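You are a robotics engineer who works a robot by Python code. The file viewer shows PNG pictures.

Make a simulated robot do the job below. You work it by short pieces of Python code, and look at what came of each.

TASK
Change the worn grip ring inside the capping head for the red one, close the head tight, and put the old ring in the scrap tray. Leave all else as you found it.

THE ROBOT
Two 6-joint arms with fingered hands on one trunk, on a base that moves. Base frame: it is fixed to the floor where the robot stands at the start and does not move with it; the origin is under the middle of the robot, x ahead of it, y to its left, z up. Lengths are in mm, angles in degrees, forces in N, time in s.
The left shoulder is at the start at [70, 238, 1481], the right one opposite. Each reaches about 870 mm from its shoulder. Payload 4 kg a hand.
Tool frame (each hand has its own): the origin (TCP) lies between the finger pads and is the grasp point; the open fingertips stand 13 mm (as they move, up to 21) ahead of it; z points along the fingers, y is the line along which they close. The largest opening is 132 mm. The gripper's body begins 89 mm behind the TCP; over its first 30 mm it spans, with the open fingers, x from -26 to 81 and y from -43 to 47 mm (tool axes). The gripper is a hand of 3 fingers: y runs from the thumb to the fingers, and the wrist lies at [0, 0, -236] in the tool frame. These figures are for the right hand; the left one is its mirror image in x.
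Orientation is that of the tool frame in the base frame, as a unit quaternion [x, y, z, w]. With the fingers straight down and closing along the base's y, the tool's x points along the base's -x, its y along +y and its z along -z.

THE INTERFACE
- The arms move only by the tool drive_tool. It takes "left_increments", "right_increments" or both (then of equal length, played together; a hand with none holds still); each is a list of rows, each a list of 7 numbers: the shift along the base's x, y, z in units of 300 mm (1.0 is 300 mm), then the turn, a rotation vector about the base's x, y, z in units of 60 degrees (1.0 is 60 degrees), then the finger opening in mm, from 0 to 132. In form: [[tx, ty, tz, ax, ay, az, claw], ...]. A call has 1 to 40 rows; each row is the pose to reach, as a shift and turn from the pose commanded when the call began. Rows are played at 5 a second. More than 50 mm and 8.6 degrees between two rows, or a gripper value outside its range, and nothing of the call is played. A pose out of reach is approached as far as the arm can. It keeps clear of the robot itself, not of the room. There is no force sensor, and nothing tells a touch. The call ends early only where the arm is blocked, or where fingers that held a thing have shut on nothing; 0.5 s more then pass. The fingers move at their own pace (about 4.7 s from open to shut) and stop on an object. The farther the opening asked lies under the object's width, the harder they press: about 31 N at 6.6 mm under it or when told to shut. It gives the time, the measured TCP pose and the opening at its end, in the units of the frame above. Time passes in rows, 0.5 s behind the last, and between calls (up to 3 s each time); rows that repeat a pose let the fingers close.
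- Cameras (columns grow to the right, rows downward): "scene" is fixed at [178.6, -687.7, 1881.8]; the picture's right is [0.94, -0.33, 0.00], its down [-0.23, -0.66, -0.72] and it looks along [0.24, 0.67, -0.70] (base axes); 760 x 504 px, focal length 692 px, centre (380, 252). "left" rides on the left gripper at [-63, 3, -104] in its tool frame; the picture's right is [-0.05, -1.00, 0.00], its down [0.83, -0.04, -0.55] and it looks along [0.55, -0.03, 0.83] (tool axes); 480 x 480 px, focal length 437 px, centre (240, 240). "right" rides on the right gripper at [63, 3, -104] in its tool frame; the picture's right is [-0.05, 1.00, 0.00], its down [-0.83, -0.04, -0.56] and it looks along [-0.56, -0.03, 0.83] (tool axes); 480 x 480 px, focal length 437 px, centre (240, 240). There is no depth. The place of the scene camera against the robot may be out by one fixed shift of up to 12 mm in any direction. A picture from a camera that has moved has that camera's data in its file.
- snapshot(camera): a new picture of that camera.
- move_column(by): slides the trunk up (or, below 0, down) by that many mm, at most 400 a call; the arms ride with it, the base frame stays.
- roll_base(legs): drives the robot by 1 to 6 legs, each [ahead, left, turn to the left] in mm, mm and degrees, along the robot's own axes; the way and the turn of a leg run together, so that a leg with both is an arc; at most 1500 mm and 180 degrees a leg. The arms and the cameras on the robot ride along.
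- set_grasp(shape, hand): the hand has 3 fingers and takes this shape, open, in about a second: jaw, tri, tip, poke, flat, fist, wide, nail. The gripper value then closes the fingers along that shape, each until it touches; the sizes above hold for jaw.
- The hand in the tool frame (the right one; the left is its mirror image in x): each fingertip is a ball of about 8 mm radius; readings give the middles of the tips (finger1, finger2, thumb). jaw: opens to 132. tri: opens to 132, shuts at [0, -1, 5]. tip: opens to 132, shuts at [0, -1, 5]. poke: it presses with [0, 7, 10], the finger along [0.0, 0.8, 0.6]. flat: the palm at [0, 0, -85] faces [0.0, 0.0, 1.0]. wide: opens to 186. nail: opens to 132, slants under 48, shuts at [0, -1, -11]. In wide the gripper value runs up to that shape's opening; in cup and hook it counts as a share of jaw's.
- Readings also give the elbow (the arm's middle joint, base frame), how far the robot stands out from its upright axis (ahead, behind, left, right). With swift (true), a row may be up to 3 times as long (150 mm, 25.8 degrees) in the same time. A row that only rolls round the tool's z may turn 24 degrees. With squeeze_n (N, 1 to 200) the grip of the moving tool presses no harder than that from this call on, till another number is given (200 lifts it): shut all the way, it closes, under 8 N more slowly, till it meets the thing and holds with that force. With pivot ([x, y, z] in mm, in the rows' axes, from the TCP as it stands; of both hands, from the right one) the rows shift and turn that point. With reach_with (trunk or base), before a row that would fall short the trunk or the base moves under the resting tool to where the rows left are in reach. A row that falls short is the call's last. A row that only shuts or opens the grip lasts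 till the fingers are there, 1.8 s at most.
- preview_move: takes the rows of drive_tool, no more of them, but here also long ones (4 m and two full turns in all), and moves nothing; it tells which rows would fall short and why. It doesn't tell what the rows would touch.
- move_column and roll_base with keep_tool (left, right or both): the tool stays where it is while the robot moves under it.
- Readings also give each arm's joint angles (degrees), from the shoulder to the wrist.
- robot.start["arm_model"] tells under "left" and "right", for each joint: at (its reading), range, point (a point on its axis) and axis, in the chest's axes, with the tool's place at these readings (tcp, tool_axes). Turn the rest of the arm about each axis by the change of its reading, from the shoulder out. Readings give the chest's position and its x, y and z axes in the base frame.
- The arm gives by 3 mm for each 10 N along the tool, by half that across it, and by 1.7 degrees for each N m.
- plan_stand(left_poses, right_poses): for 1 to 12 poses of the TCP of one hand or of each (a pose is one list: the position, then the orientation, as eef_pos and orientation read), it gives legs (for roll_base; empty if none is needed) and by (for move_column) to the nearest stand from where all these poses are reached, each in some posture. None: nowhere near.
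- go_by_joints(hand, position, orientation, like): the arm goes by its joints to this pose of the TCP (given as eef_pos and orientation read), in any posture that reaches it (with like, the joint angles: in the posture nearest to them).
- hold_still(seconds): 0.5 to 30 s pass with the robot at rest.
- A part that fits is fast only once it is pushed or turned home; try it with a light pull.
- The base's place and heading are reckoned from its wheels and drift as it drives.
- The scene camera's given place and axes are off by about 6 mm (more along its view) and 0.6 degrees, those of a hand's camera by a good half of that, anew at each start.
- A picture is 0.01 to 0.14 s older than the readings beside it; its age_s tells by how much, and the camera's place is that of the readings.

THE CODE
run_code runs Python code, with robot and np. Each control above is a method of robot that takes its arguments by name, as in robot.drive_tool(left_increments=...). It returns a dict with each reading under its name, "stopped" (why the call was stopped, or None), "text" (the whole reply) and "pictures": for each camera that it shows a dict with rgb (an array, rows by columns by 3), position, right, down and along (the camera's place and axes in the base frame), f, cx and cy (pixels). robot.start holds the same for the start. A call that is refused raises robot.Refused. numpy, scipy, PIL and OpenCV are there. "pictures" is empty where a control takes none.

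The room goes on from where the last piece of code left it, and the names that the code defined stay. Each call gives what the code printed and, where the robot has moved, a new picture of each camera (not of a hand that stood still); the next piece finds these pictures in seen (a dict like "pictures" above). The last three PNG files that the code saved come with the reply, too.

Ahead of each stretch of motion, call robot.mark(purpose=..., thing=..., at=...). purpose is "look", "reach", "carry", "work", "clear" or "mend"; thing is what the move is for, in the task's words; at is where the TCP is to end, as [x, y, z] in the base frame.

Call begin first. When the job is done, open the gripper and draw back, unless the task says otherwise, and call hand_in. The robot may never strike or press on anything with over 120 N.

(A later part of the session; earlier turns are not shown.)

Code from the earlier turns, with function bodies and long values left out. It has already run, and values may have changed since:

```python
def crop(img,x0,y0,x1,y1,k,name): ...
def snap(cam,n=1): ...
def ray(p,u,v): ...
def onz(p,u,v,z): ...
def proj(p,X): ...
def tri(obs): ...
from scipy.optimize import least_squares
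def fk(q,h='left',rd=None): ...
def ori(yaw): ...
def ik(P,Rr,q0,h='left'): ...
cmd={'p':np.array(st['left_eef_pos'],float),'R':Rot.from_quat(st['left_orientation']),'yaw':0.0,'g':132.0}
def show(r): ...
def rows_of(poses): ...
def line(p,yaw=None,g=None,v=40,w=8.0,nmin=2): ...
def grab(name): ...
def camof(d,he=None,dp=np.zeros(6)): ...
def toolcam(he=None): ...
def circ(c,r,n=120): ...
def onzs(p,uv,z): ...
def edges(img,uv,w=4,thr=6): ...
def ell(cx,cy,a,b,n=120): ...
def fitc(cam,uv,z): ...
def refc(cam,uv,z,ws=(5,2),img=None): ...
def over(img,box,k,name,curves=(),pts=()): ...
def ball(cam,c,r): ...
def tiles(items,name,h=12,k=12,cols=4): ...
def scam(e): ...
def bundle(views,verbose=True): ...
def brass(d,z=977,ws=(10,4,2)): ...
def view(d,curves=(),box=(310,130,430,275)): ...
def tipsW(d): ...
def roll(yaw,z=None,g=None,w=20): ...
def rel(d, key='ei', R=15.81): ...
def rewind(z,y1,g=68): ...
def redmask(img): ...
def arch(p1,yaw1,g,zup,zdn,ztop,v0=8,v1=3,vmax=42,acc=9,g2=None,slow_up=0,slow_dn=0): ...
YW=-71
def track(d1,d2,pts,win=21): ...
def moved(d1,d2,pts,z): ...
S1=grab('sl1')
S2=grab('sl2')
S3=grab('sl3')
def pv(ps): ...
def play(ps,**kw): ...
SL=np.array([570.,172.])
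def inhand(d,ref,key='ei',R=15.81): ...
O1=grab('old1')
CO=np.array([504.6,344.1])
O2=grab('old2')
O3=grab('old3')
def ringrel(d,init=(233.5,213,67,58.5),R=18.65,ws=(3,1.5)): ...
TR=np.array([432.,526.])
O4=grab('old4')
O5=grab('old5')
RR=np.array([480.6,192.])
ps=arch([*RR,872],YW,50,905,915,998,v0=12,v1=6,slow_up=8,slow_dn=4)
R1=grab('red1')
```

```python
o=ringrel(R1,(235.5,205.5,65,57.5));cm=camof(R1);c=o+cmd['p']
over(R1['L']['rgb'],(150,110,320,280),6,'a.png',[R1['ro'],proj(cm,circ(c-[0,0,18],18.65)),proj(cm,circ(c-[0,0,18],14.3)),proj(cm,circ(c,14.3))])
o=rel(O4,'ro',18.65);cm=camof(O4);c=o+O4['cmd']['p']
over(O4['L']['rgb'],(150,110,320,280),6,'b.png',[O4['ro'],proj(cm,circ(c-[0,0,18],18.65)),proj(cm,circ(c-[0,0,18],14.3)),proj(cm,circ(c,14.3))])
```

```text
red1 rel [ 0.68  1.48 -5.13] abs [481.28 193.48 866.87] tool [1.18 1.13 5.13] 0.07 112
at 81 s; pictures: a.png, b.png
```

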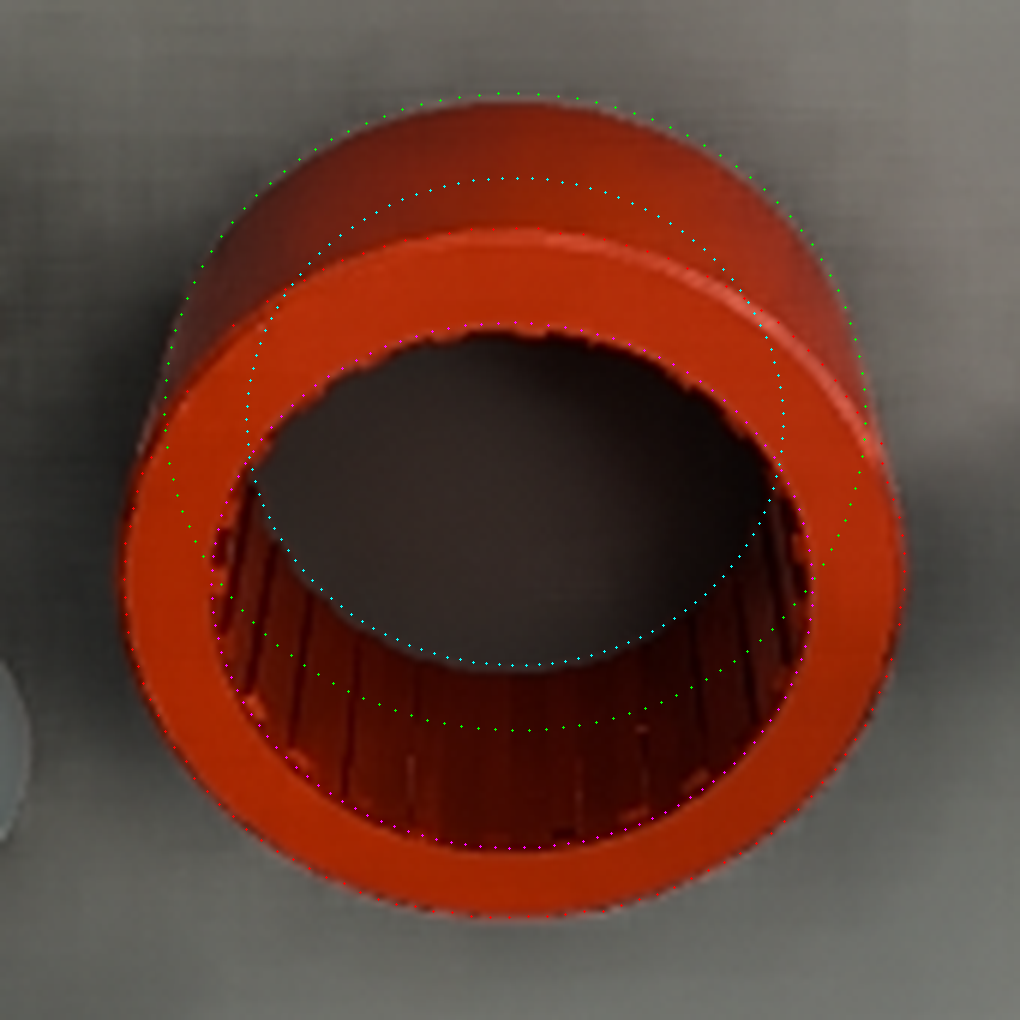

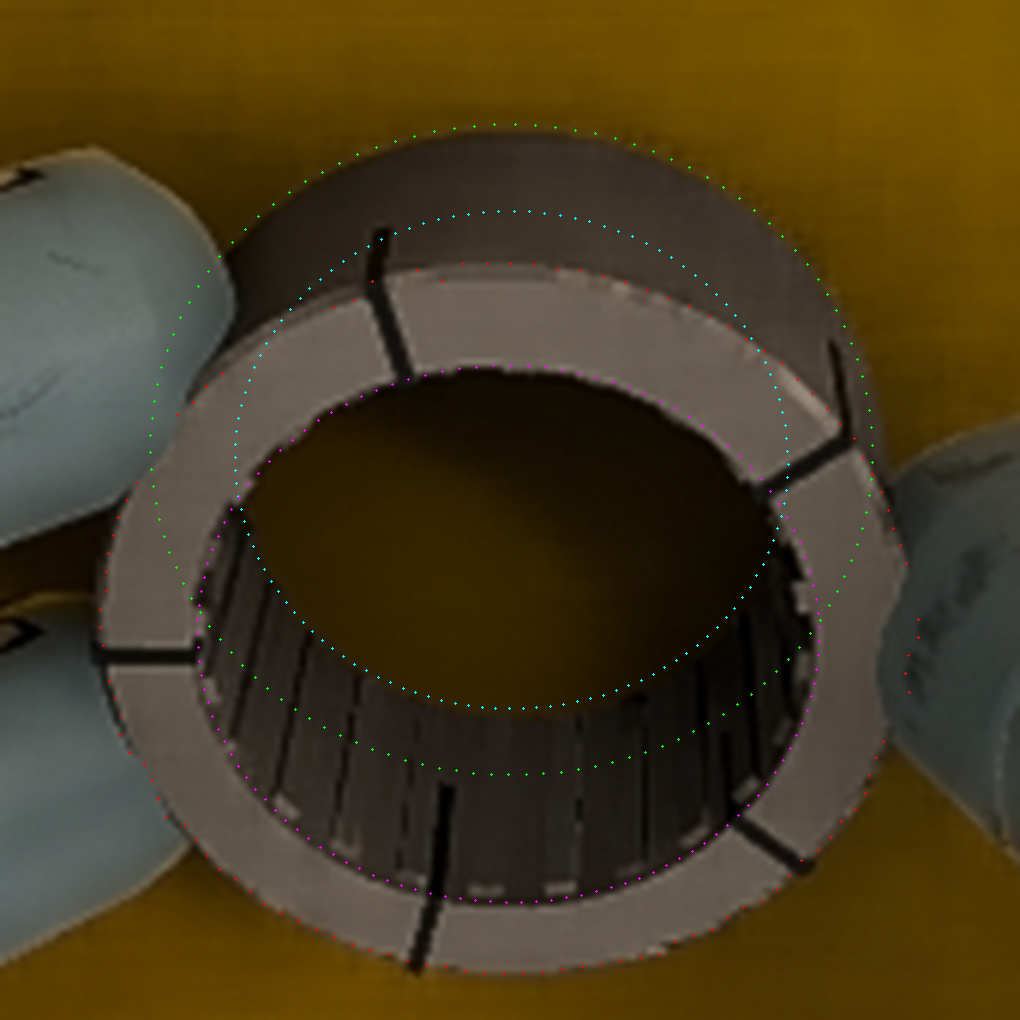

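```python
RR=np.array([480.4,192.5])
robot.mark(purpose='reach',thing="red ring",at=[*RR,867.6])
r=play([([*RR,869],YW,46),([*RR,867.6],YW,46),([*RR,867.6],YW,0)],squeeze_n=14); R2=grab('red2');o=ringrel(R2,(234,210,67,58.5),ws=(6,3,1.5))
crop(R2['L']['rgb'],0,0,480,480,2,'c.png')
if abs(r['left_gripper_width']-29.5)<2 and -2.5<o[2]<1.5:
    CR=np.array([504.2,344.0])
    ps=arch([*CR,976],YW,0,900,984,1000,v0=10,v1=4,slow_up=8,slow_dn=4)
    for p in ps: print(p)
    robot.mark(purpose='carry',thing="red ring into the capping head",at=[*CR,976])
    r=play(ps); R3=grab('red3');ringrel(R3,(234,210,67,58.5),ws=(6,3,1.5))
    view(R3,[R3['ro']],box=(270,150,420,300))
```

```text
t 83.2 stopped None pos [479.4, 190.8, 870.0] cmd [480.4 192.5 867.6] yaw -71.0 oerr [-0.07 -0.09 -0.04] w 31.0
   tips [[-12.0, 21.7, 4.5], [11.3, 22.7, 5.6], [0.1, -25.1, 4.7]] q [12.2, -5.8, 0.0, 70.7, -5.6, -82.6, 20.9] chest [4.2, -0.2, 1480.5]
red2 rel [ 0.17  0.99 -1.2 ] abs [480.57 193.49 866.4 ] tool [0.88 0.49 1.2 ] 0.07 108
(array([480.4 , 192.5 , 874.45]), -71.0, 0)
(array([480.4 , 192.5 , 887.22]), -71.0, 0)
(array([480.41, 192.59, 908.17]), -71.0, 0)
(array([480.77, 194.85, 937.26]), -71.0, 0)
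(array([482.37, 205.02, 972.96]), -71.0, 0)
(array([486.85, 233.58, 998.3 ]), -71.0, 0)
(array([ 492.24,  267.86, 1000.  ]), -71.0, 0)
(array([496.75, 296.58, 999.93]), -71.0, 0)
(array([500.36, 319.53, 998.27]), -71.0, 0)
(array([502.98, 336.22, 993.82]), -71.0, 0)
(array([504.18, 343.87, 985.55]), -71.0, 0)
(array([504.2 , 344.  , 979.51]), -71.0, 0)
(array([504.2, 344. , 976. ]), -71.0, 0)
t 86.2 stopped None pos [502.6, 343.3, 977.0] cmd [504.2 344.  976. ] yaw -71.0 oerr [-0.32 -0.05 -0.04] w 30.3
   tips [[-12.0, 21.7, 4.5], [11.3, 22.7, 5.6], [-0.3, -24.1, 4.3]] q [15.9, 15.8, 0.0, 83.2, 15.6, -99.0, 17.1] chest [4.3, -0.9, 1480.2]
red3 rel [ 0.2   2.36 -2.52] abs [504.4  346.36 973.48] tool [2.17 0.96 2.52] 0.07 92
at 86 s; pictures: scene, left, c.png, a.png, b.png
```

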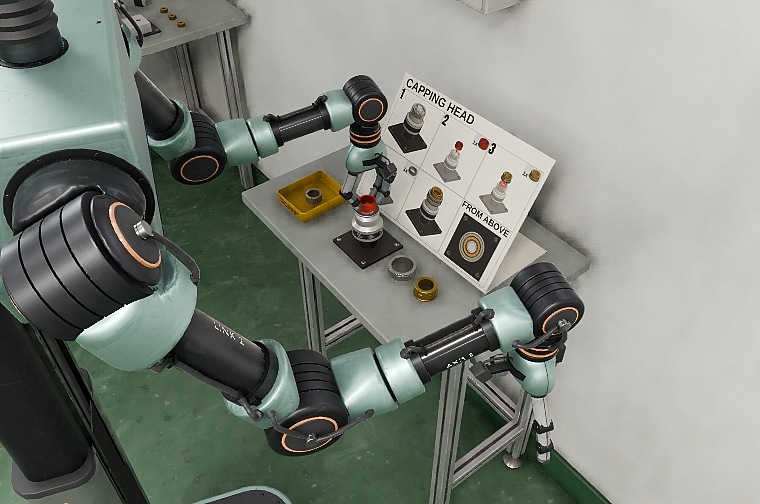

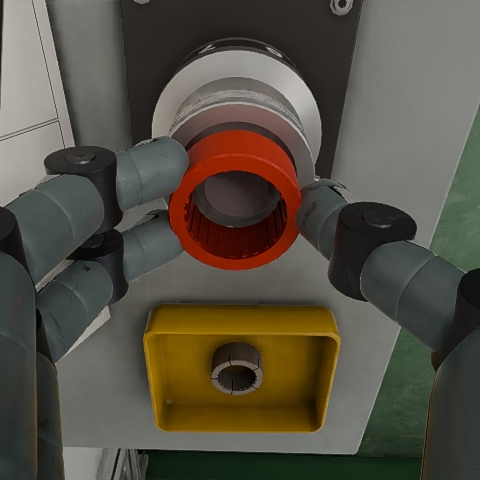

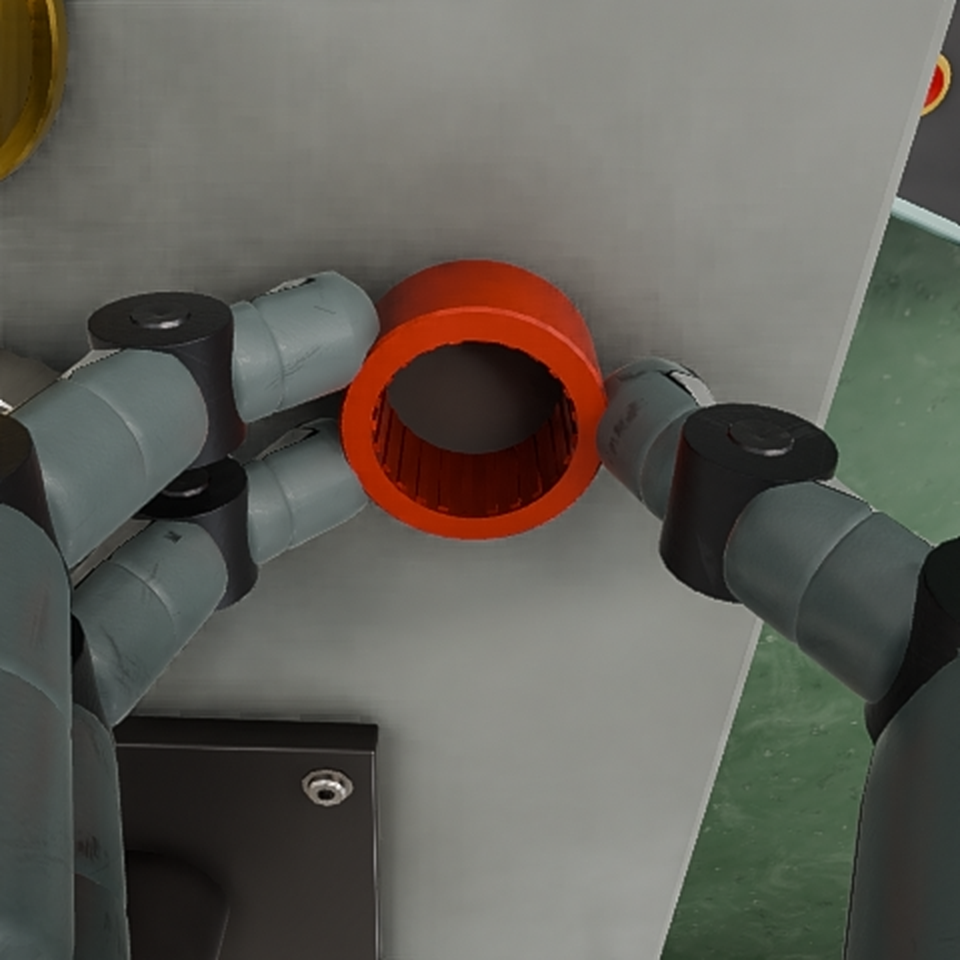

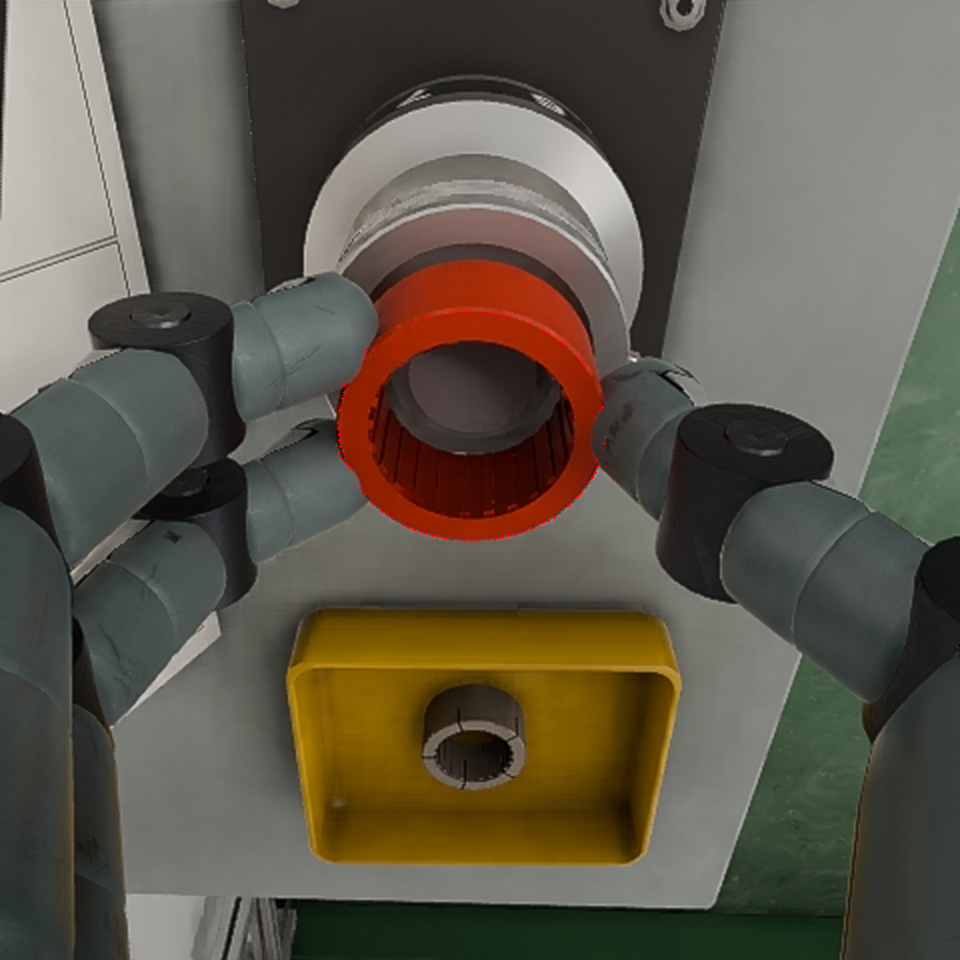

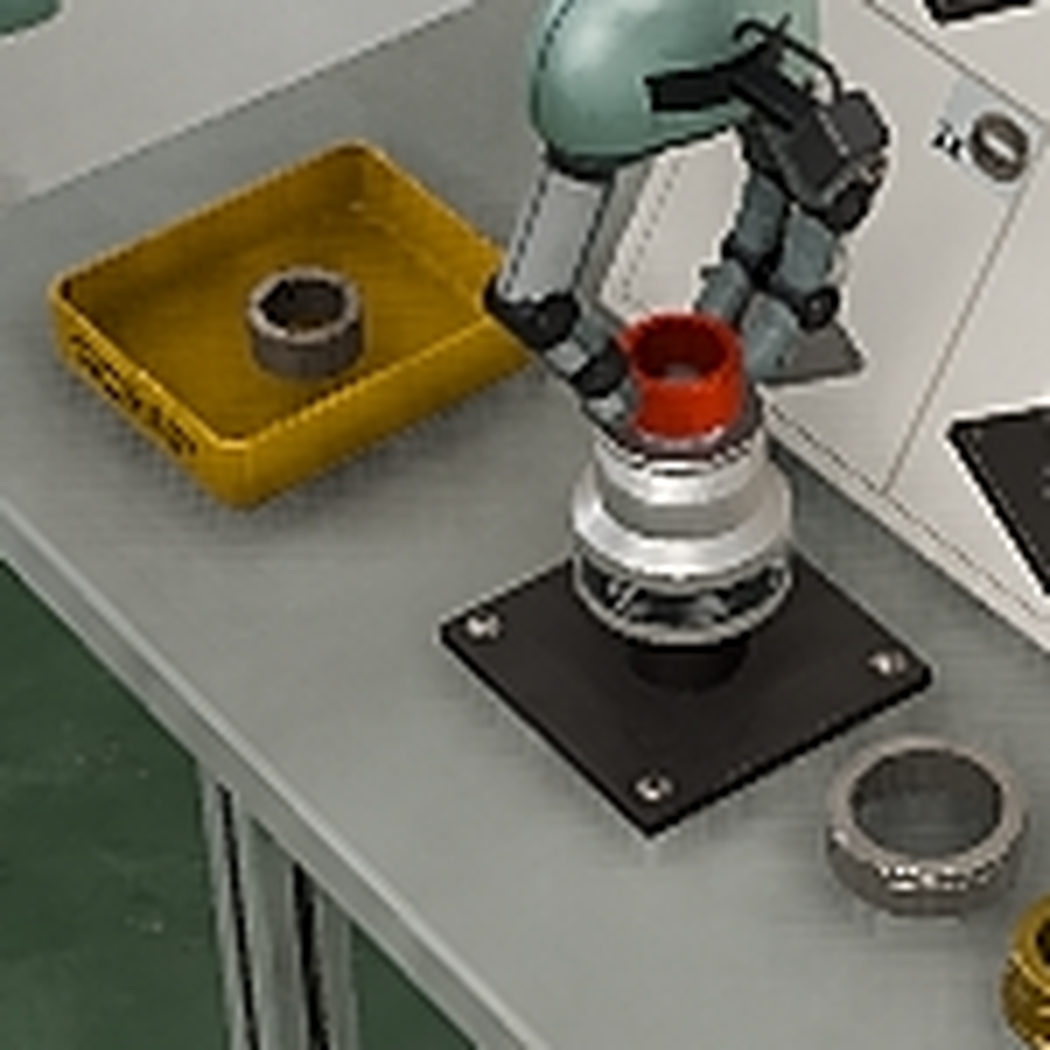

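```python
def headpos(d,usepk=True,vmax=135):
    cm=camof(d);c=np.array([504.8,344.8,0.]);E_={}
    feats=[(918,32.6,vmax,(.05,.2))]+([(953.6,19.25,150,(0,0))] if usepk else [])
    for w in (7,3,2):
        for z,R_,vm,of in feats:
            uv=proj(cm,circ([c[0]+of[0],c[1]+of[1],z+c[2]],R_,300));e=edges(cm['rgb'],uv,w if z<930 else min(w,3));E_[z]=e[e[:,1]<vm]
        f=lambda c:np.concatenate([np.linalg.norm(onzs(cm,E_[z],z+c[2])[:,:2]-c[:2]-of,axis=1)-R_ for z,R_,vm,of in feats]+[[.15*c[2]]])
        q=least_squares(f,c,loss='cauchy',f_scale=.15);c=q.x
    print(d['name'],'head',c,np.median(np.abs(q.fun)).round(3),[len(v) for v in E_.values()]);return c
for d in (O1,O2,O3,R3): h=headpos(d)
for d in (S1,S2,S3): headpos(d,False)
cm=camof(R3)
for dz in (-.5,-1.2,-2): print(dz,fitc(cm,R3['ro'],976+dz)[0])
ct=fitc(cm,R3['ro'],974.8)[0]
e=edges(cm['rgb'],proj(cm,circ([*ct[:2],957.6],18.6,300)),3);e=e[e[:,1]<150]
q=least_squares(lambda c:np.linalg.norm(onzs(cm,e,957.8)[:,:2]-c,axis=1)-18.6,ct[:2],loss='cauchy',f_scale=.15);print('bottom',q.x)
over(cm['rgb'],(140,40,340,280),5,'a.png',[e,proj(cm,circ([*h[:2],953.6+h[2]],19.25)),proj(cm,circ([*h[:2],974.8],18.6))])
```

```text
old1 head [505.74 344.44   0.04] 0.03 [141, 89]
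old2 head [504.44 344.36   0.  ] 0.032 [133, 72]
old3 head [504.9  344.06   0.55] 0.035 [153, 115]
red3 head [505.03 344.5    0.36] 0.032 [143, 94]
sl1 head [504.72 344.75   0.03] 0.032 [139]
sl2 head [504.52 344.38  -0.52] 0.032 [141]
sl3 head [504.04 344.17   0.2 ] 0.04 [174]
-0.5 [504.83 345.25  18.3 ]
-1.2 [504.68 345.63  18.42]
-2 [504.51 346.07  18.56]
bottom [504.92 344.99]
at 86 s; pictures: a.png
```

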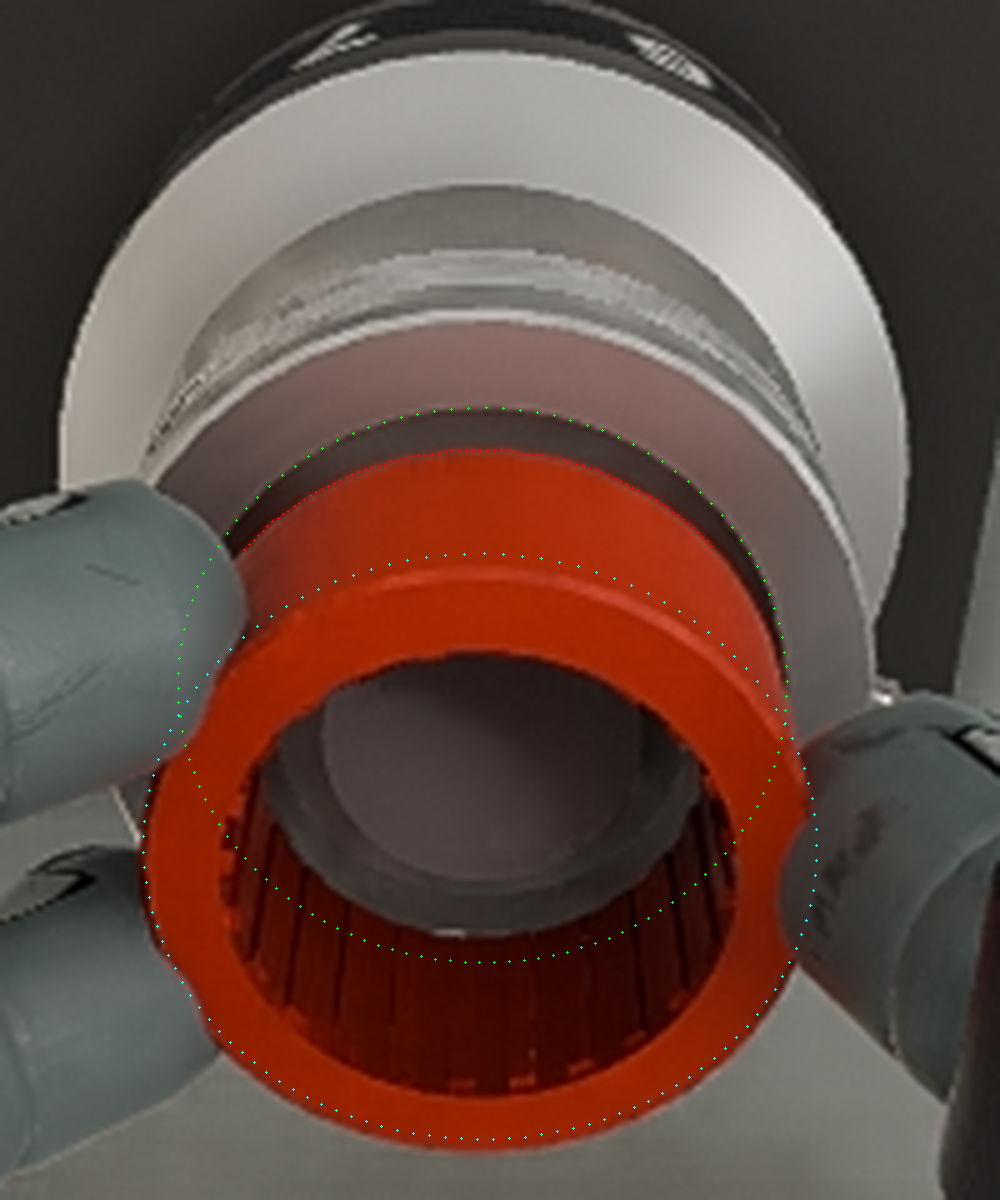

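```python
CR=np.array([504.15,343.3])
robot.mark(purpose='carry',thing="red ring into the capping head",at=[*CR,967.5])
r=play([([*CR,z],YW,0) for z in (975,973,971,969,967.5)]); R4=grab('red4');ringrel(R4,(234,211,67,58.5),ws=(6,3,1.5));h=headpos(R4)
cm=camof(R4)
over(cm['rgb'],(140,40,340,280),5,'a.png',[proj(cm,circ([*h[:2],953.6+h[2]],19.25)),proj(cm,circ([*h[:2],967.3+h[2]],18.6))])
crop(R4['S']['rgb'],335,175,400,250,12,'b.png')
```

```text
t 87.5 stopped None pos [502.5, 343.5, 968.9] cmd [504.15 343.3  967.5 ] yaw -71.0 oerr [-0.23 -0.12 -0.04] w 30.3
   tips [[-12.0, 21.7, 4.5], [11.3, 22.7, 5.6], [-0.3, -24.1, 4.3]] q [15.8, 15.5, 0.0, 81.8, 15.2, -97.6, 16.8] chest [4.3, -1.0, 1480.2]
red4 rel [ 0.2   2.32 -2.44] abs [504.35 345.62 965.06] tool [2.13 0.94 2.44] 0.06 92
red4 head [504.42 343.95   0.1 ] 0.031 [133, 72]
at 88 s; pictures: scene, left, a.png, b.png
```

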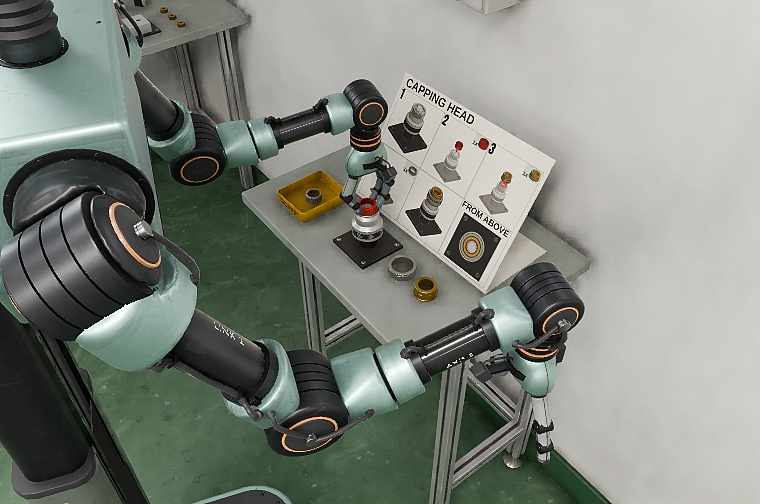

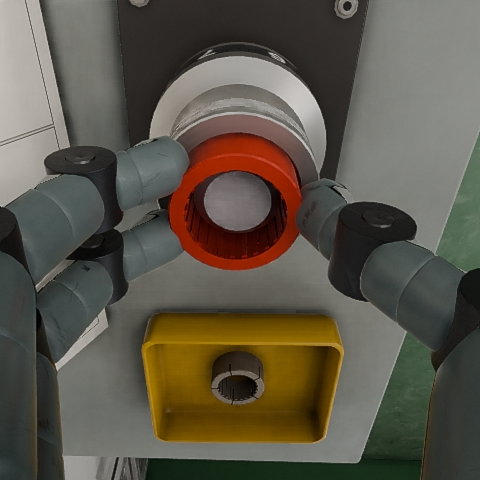

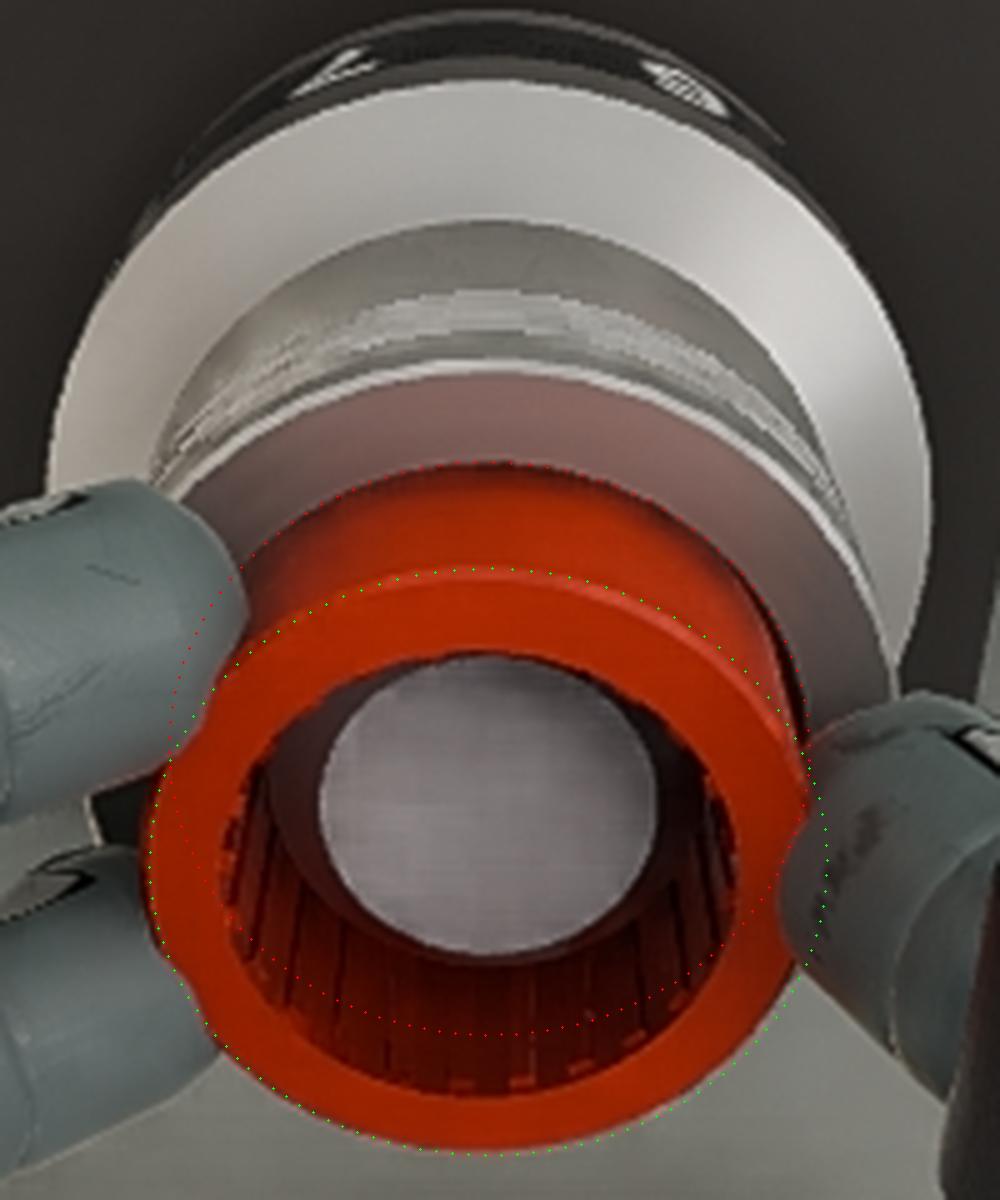

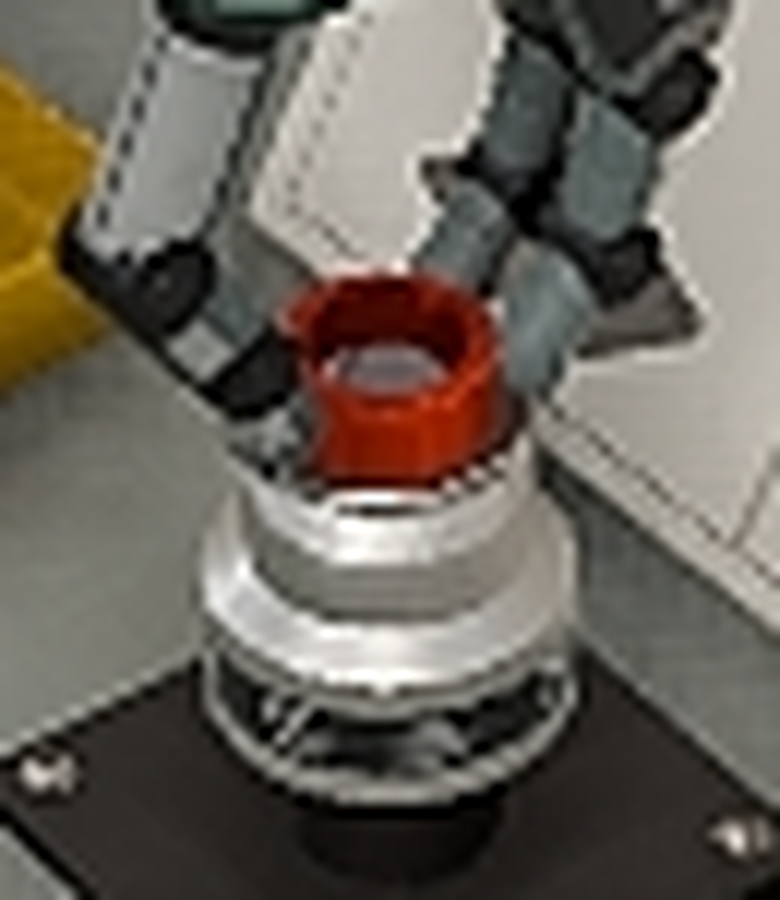

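```python
robot.mark(purpose='clear',thing="red ring",at=[*CR,967])
r=play([([*CR,966.8],YW,0),([*CR,966.8],YW,54)]); R5=grab('red5');ringrel(R5,(235,212,67,58.5),ws=(6,3,1.5));h=headpos(R5)
cm=camof(R5)
over(cm['rgb'],(140,40,340,280),5,'c.png',[proj(cm,circ([*h[:2],953.6+h[2]],19.25)),proj(cm,circ([*h[:2],967.3+h[2]],18.6))])
ps=arch([*SL,868.5],YW,54,984,895,1006,v0=9,v1=5,slow_up=6,slow_dn=4,g2=60)
for p in ps: print(p)
robot.mark(purpose='reach',thing="capping head's brass sleeve",at=[*SL,868.5])
r=play(ps); T1=grab('sl7');inhand(T1,S2)
view(T1,box=(330,190,460,340))
```

```text
t 89.0 stopped None pos [501.6, 343.1, 967.9] cmd [504.15 343.3  966.8 ] yaw -71.0 oerr [-0.23 -0.12 -0.04] w 54.3
   tips [[-11.7, 34.5, 4.8], [12.2, 35.4, 5.4], [0.8, -36.2, 4.3]] q [15.8, 15.5, 0.0, 81.7, 15.2, -97.5, 16.8] chest [4.2, -0.9, 1480.2]
red5 rel [ 0.23 -0.21  0.48] abs [504.38 343.09 967.28] tool [-0.27  0.15 -0.48] 0.03 116
red5 head [504.77 343.76   0.36] 0.032 [133, 71]
(array([504.15, 343.3 , 973.32]), -71.0, 54)
(array([504.21, 343.14, 986.35]), -71.0, 60)
(array([ 509.24,  330.05, 1000.67]), -71.0, 60)
(array([ 519.49,  303.39, 1005.69]), -71.0, 60)
(array([ 532.77,  268.84, 1006.  ]), -71.0, 60)
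(array([ 547.02,  231.79, 1006.  ]), -71.0, 60)
(array([560.35, 197.11, 995.97]), -71.0, 60)
(array([566.88, 180.13, 965.76]), -71.0, 60)
(array([569.14, 174.23, 936.41]), -71.0, 60)
(array([569.87, 172.33, 912.06]), -71.0, 60)
(array([570.  , 172.  , 893.25]), -71.0, 60)
(array([570.  , 172.  , 880.07]), -71.0, 60)
(array([570.  , 172.  , 872.51]), -71.0, 60)
(array([570. , 172. , 868.5]), -71.0, 60)
t 92.9 stopped None pos [569.2, 171.5, 869.6] cmd [570.  172.  868.5] yaw -71.0 oerr [-0.13 -0.19 -0.04] w 60.1
   tips [[-12.0, 37.4, 5.1], [11.4, 38.4, 5.0], [0.1, -39.1, 3.0]] q [34.8, -6.3, 0.0, 36.3, -5.4, -71.0, 24.3] chest [4.7, -0.3, 1480.3]
sl7 rel [ 1.53 -0.65  4.89] abs [571.53 171.35 873.39] tool [-1.11  1.24 -4.89] 0.02 119
at 93 s; pictures: scene, left, c.png, a.png, b.png
```

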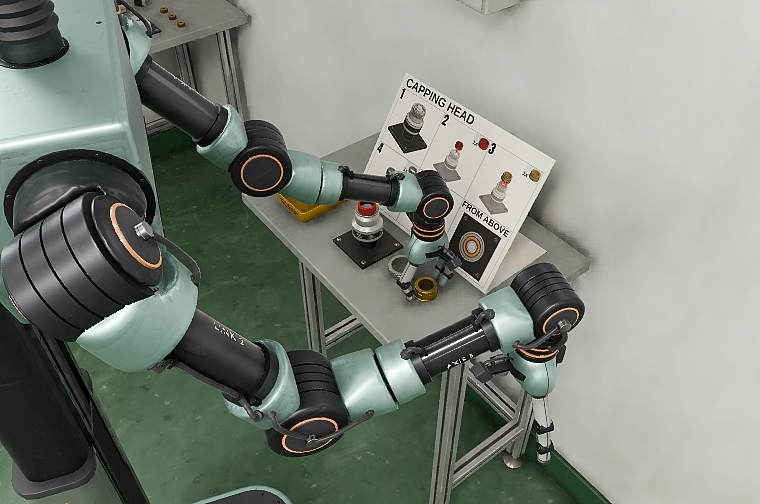

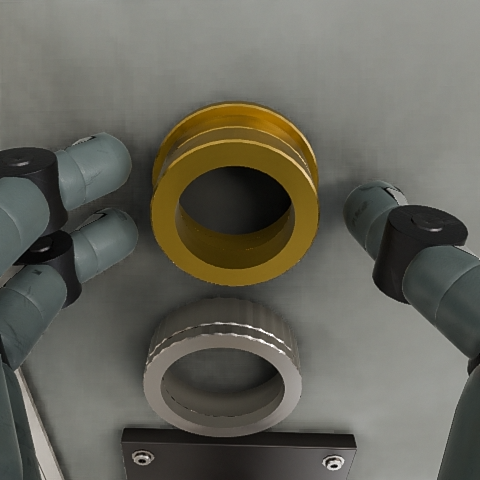

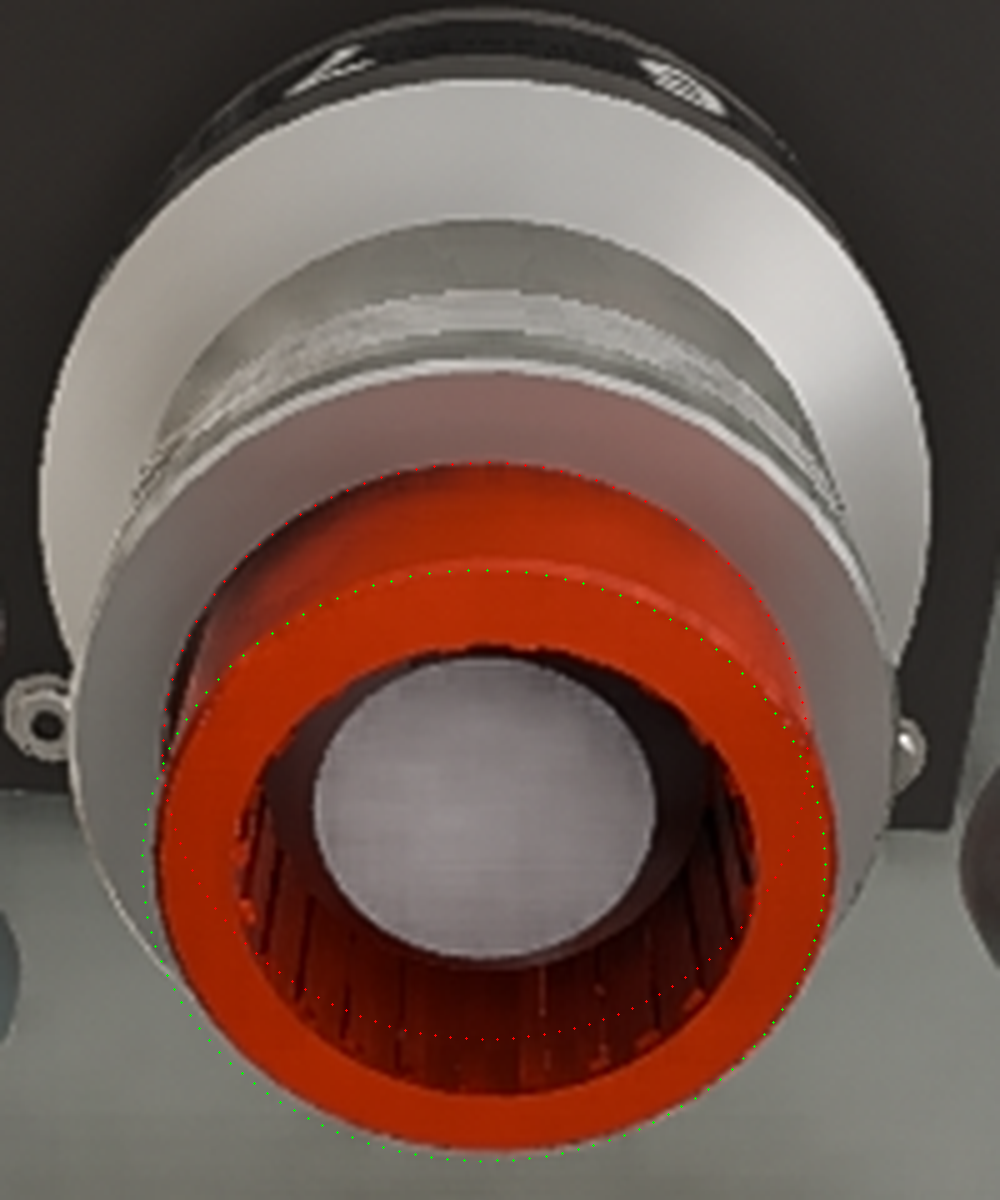

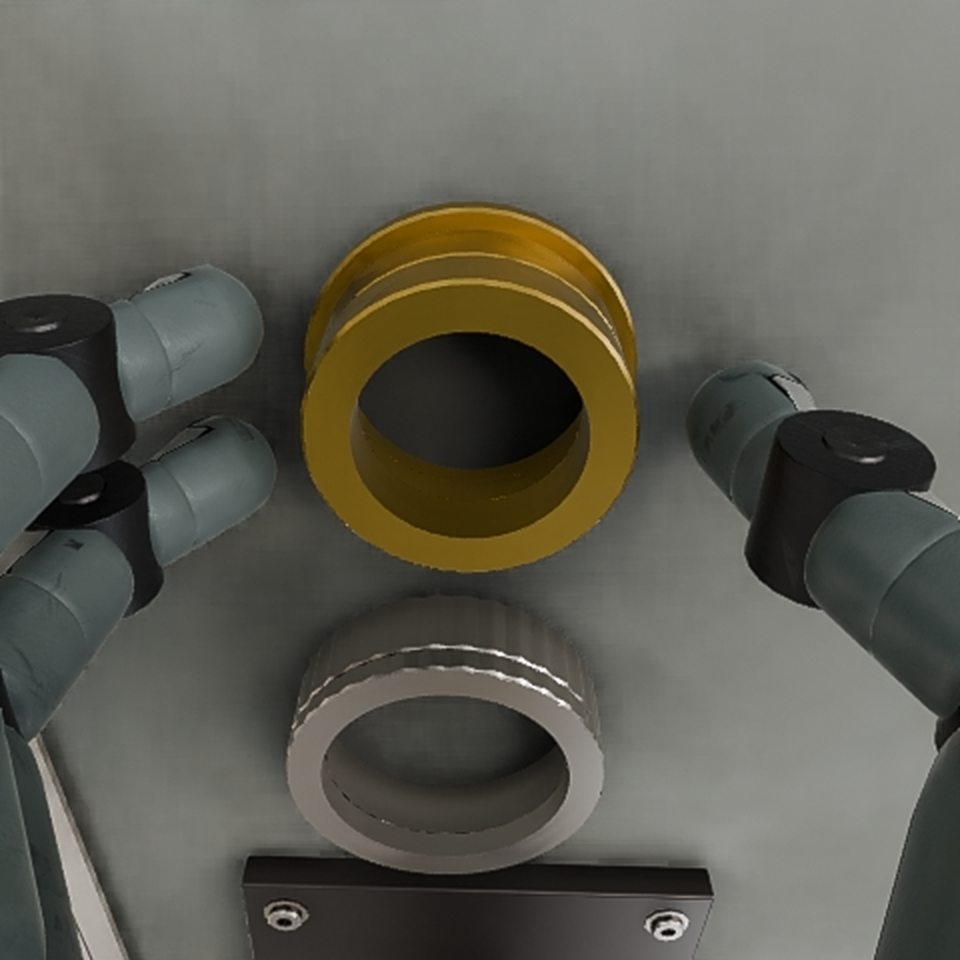

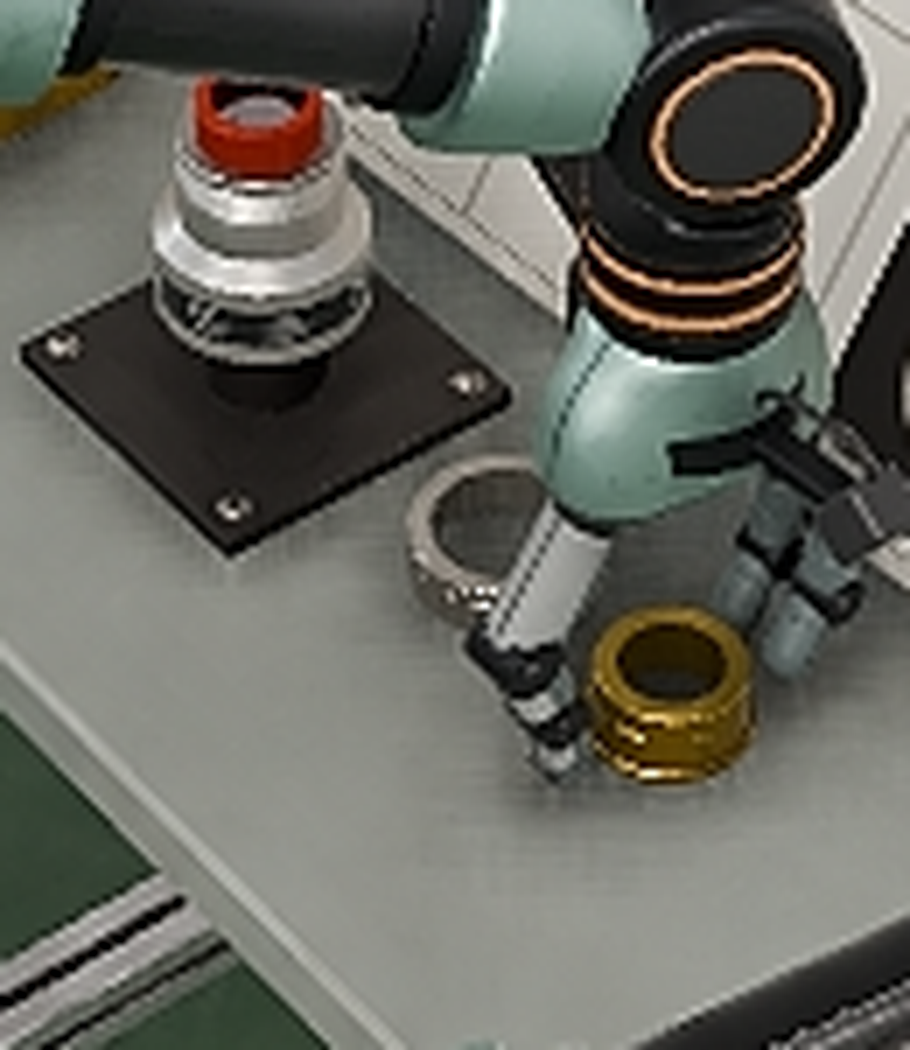

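```python
SL2=np.array([570.5,171.0])
robot.mark(purpose='reach',thing="capping head's brass sleeve",at=[*SL2,868.3])
r=play([([*SL2,868.3],YW,54),([*SL2,868.3],YW,0)],squeeze_n=16); T2=grab('sl8');o=inhand(T2,S2)
if abs(r['left_gripper_width']-39.2)<2:
    CT=np.array([504.6,344.1])-o[:2]
    ps=arch([*CT,989],YW,0,900,996,1012,v0=10,v1=4,slow_up=8,slow_dn=4)
    robot.mark(purpose='carry',thing="brass sleeve onto the capping head",at=[*CT,989])
    r=play(ps); T3=grab('sl9');o=inhand(T3,S2);h=headpos(T3,False,115)
    cm=camof(T3);c=o+cmd['p']
    over(cm['rgb'],(130,20,350,300),5,'a.png',[proj(cm,circ([*h[:2],953.6+h[2]],19.25)),proj(cm,circ([h[0]-.4,h[1]-.67,966.9+h[2]],18.6)),proj(cm,circ(c-[0,0,23],25)),proj(cm,circ(c-[0,0,23],19))])
    crop(T3['S']['rgb'],335,165,400,250,12,'b.png')
```

```text
t 94.6 stopped None pos [568.6, 172.2, 867.5] cmd [570.5 171.  868.3] yaw -71.0 oerr [-0.13 -0.19 -0.04] w 38.1
   tips [[-12.3, 26.7, 5.4], [11.7, 27.5, 4.8], [0.5, -27.3, 3.7]] q [35.0, -6.3, 0.0, 35.7, -5.4, -70.7, 24.4] chest [4.7, -0.2, 1480.3]
sl8 rel [1.48 0.38 5.77] abs [571.98 171.38 874.07] tool [-0.13  1.52 -5.77] 0.03 119
t 98.5 stopped None pos [501.1, 343.1, 989.7] cmd [503.12 343.72 989.  ] yaw -71.0 oerr [-0.23 -0.12 -0.04] w 38.1
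   tips [[-12.3, 26.7, 5.4], [11.7, 27.5, 4.8], [0.5, -27.3, 3.7]] q [16.0, 16.3, 0.0, 85.4, 16.1, -101.2, 17.7] chest [3.0, 0.9, 1480.5]
sl9 rel [1.54 0.46 5.65] abs [504.66 344.18 994.65] tool [-0.07  1.6  -5.65] 0.03 118
sl9 head [504.12 344.48   0.55] 0.036 [131]
at 99 s; pictures: scene, left, a.png, b.png
```

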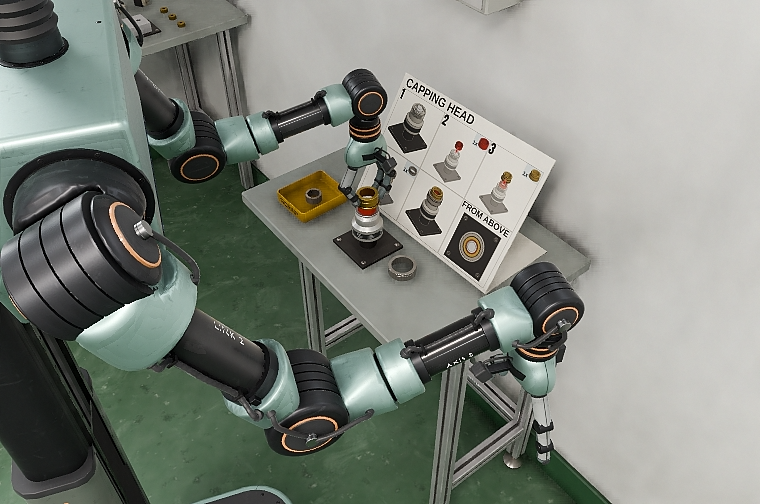

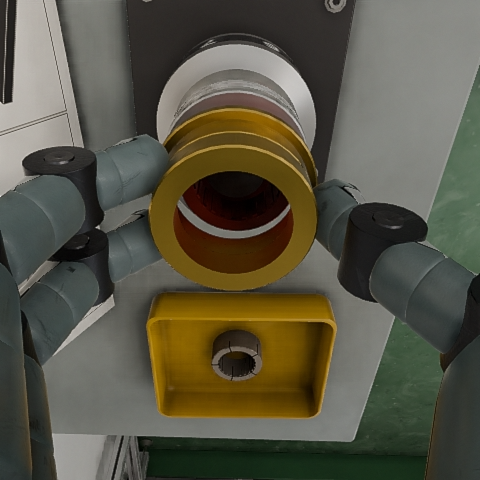

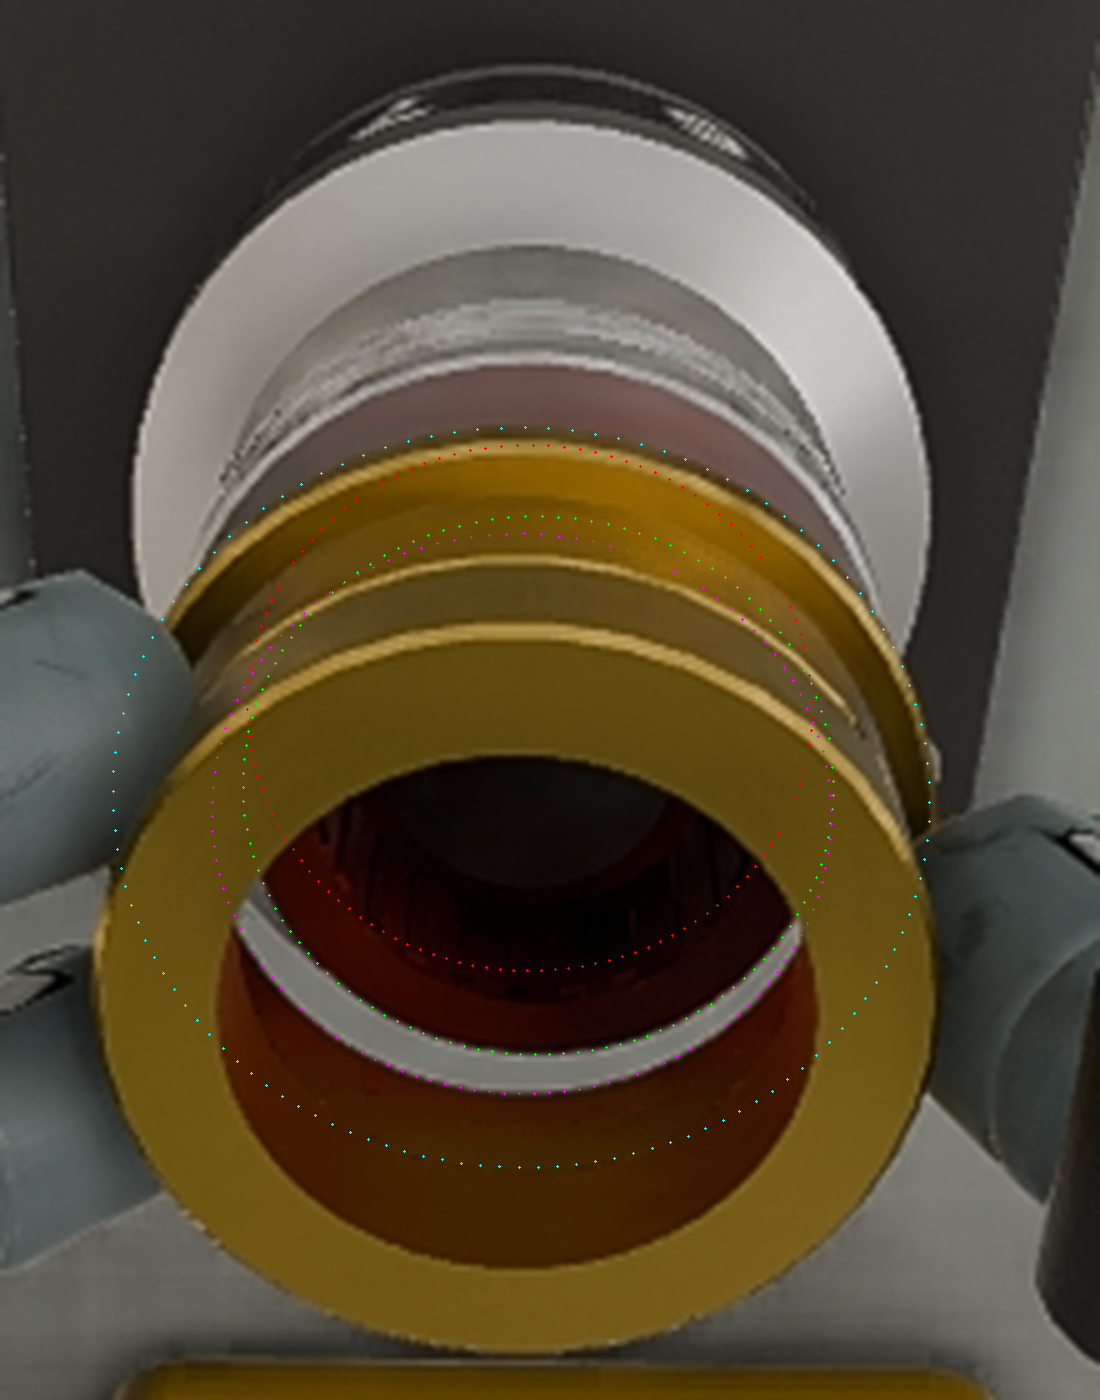

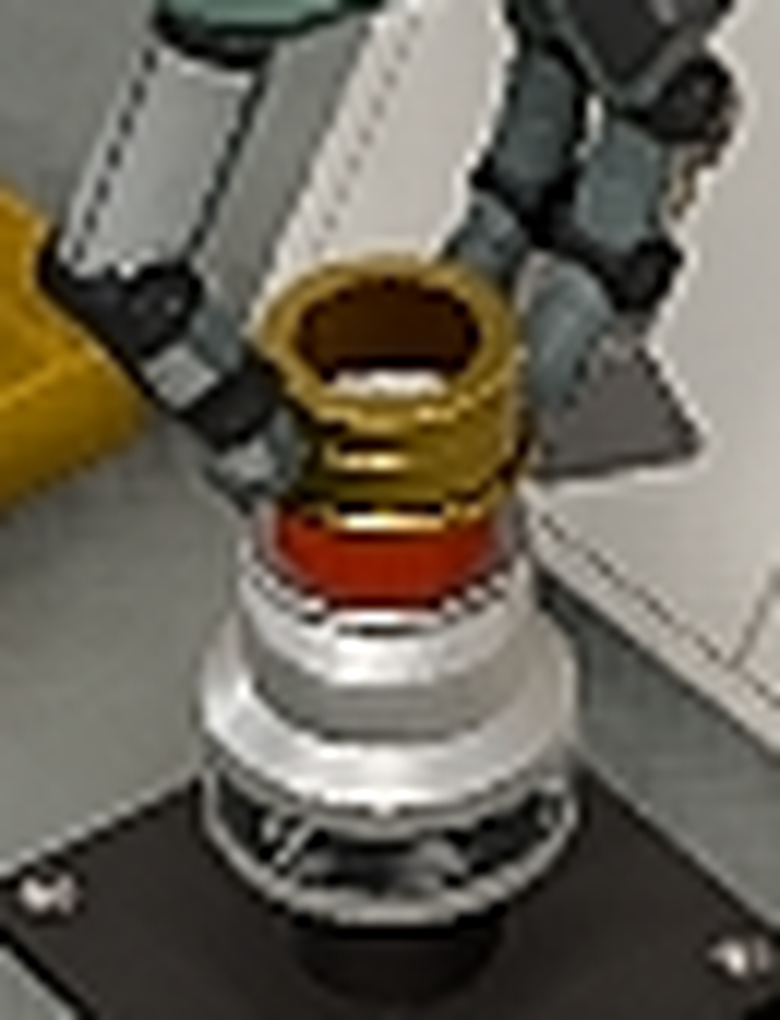

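```python
CT=CT+[-.85,-.15]
robot.mark(purpose='carry',thing="brass sleeve onto the capping head",at=[*CT,971])
r=play([([*CT,z],YW,0) for z in (987.5,985.5,983.5,981,978,975)]); T4=grab('sl10');o=inhand(T4,S2);h=headpos(T4,False,115)
cm=camof(T4);c=o+cmd['p']
over(cm['rgb'],(130,20,350,300),5,'a.png',[proj(cm,circ(c-[0,0,23],25))])
crop(T4['S']['rgb'],335,165,400,250,12,'b.png')
```

```text
t 100.1 stopped None pos [499.6, 344.1, 976.1] cmd [502.27 343.57 975.  ] yaw -71.0 oerr [-0.23 -0.12 -0.04] w 38.1
   tips [[-12.3, 26.7, 5.4], [11.7, 27.5, 4.8], [0.5, -27.3, 3.7]] q [15.4, 15.9, 0.0, 83.6, 15.7, -99.0, 17.2] chest [3.0, 0.8, 1480.5]
sl10 rel [1.55 0.42 5.71] abs [503.82 343.99 980.71] tool [-0.11  1.6  -5.71] 0.03 120
sl10 head [505.06 344.09   0.55] 0.032 [121]
at 100 s; pictures: scene, left, a.png, b.png
```

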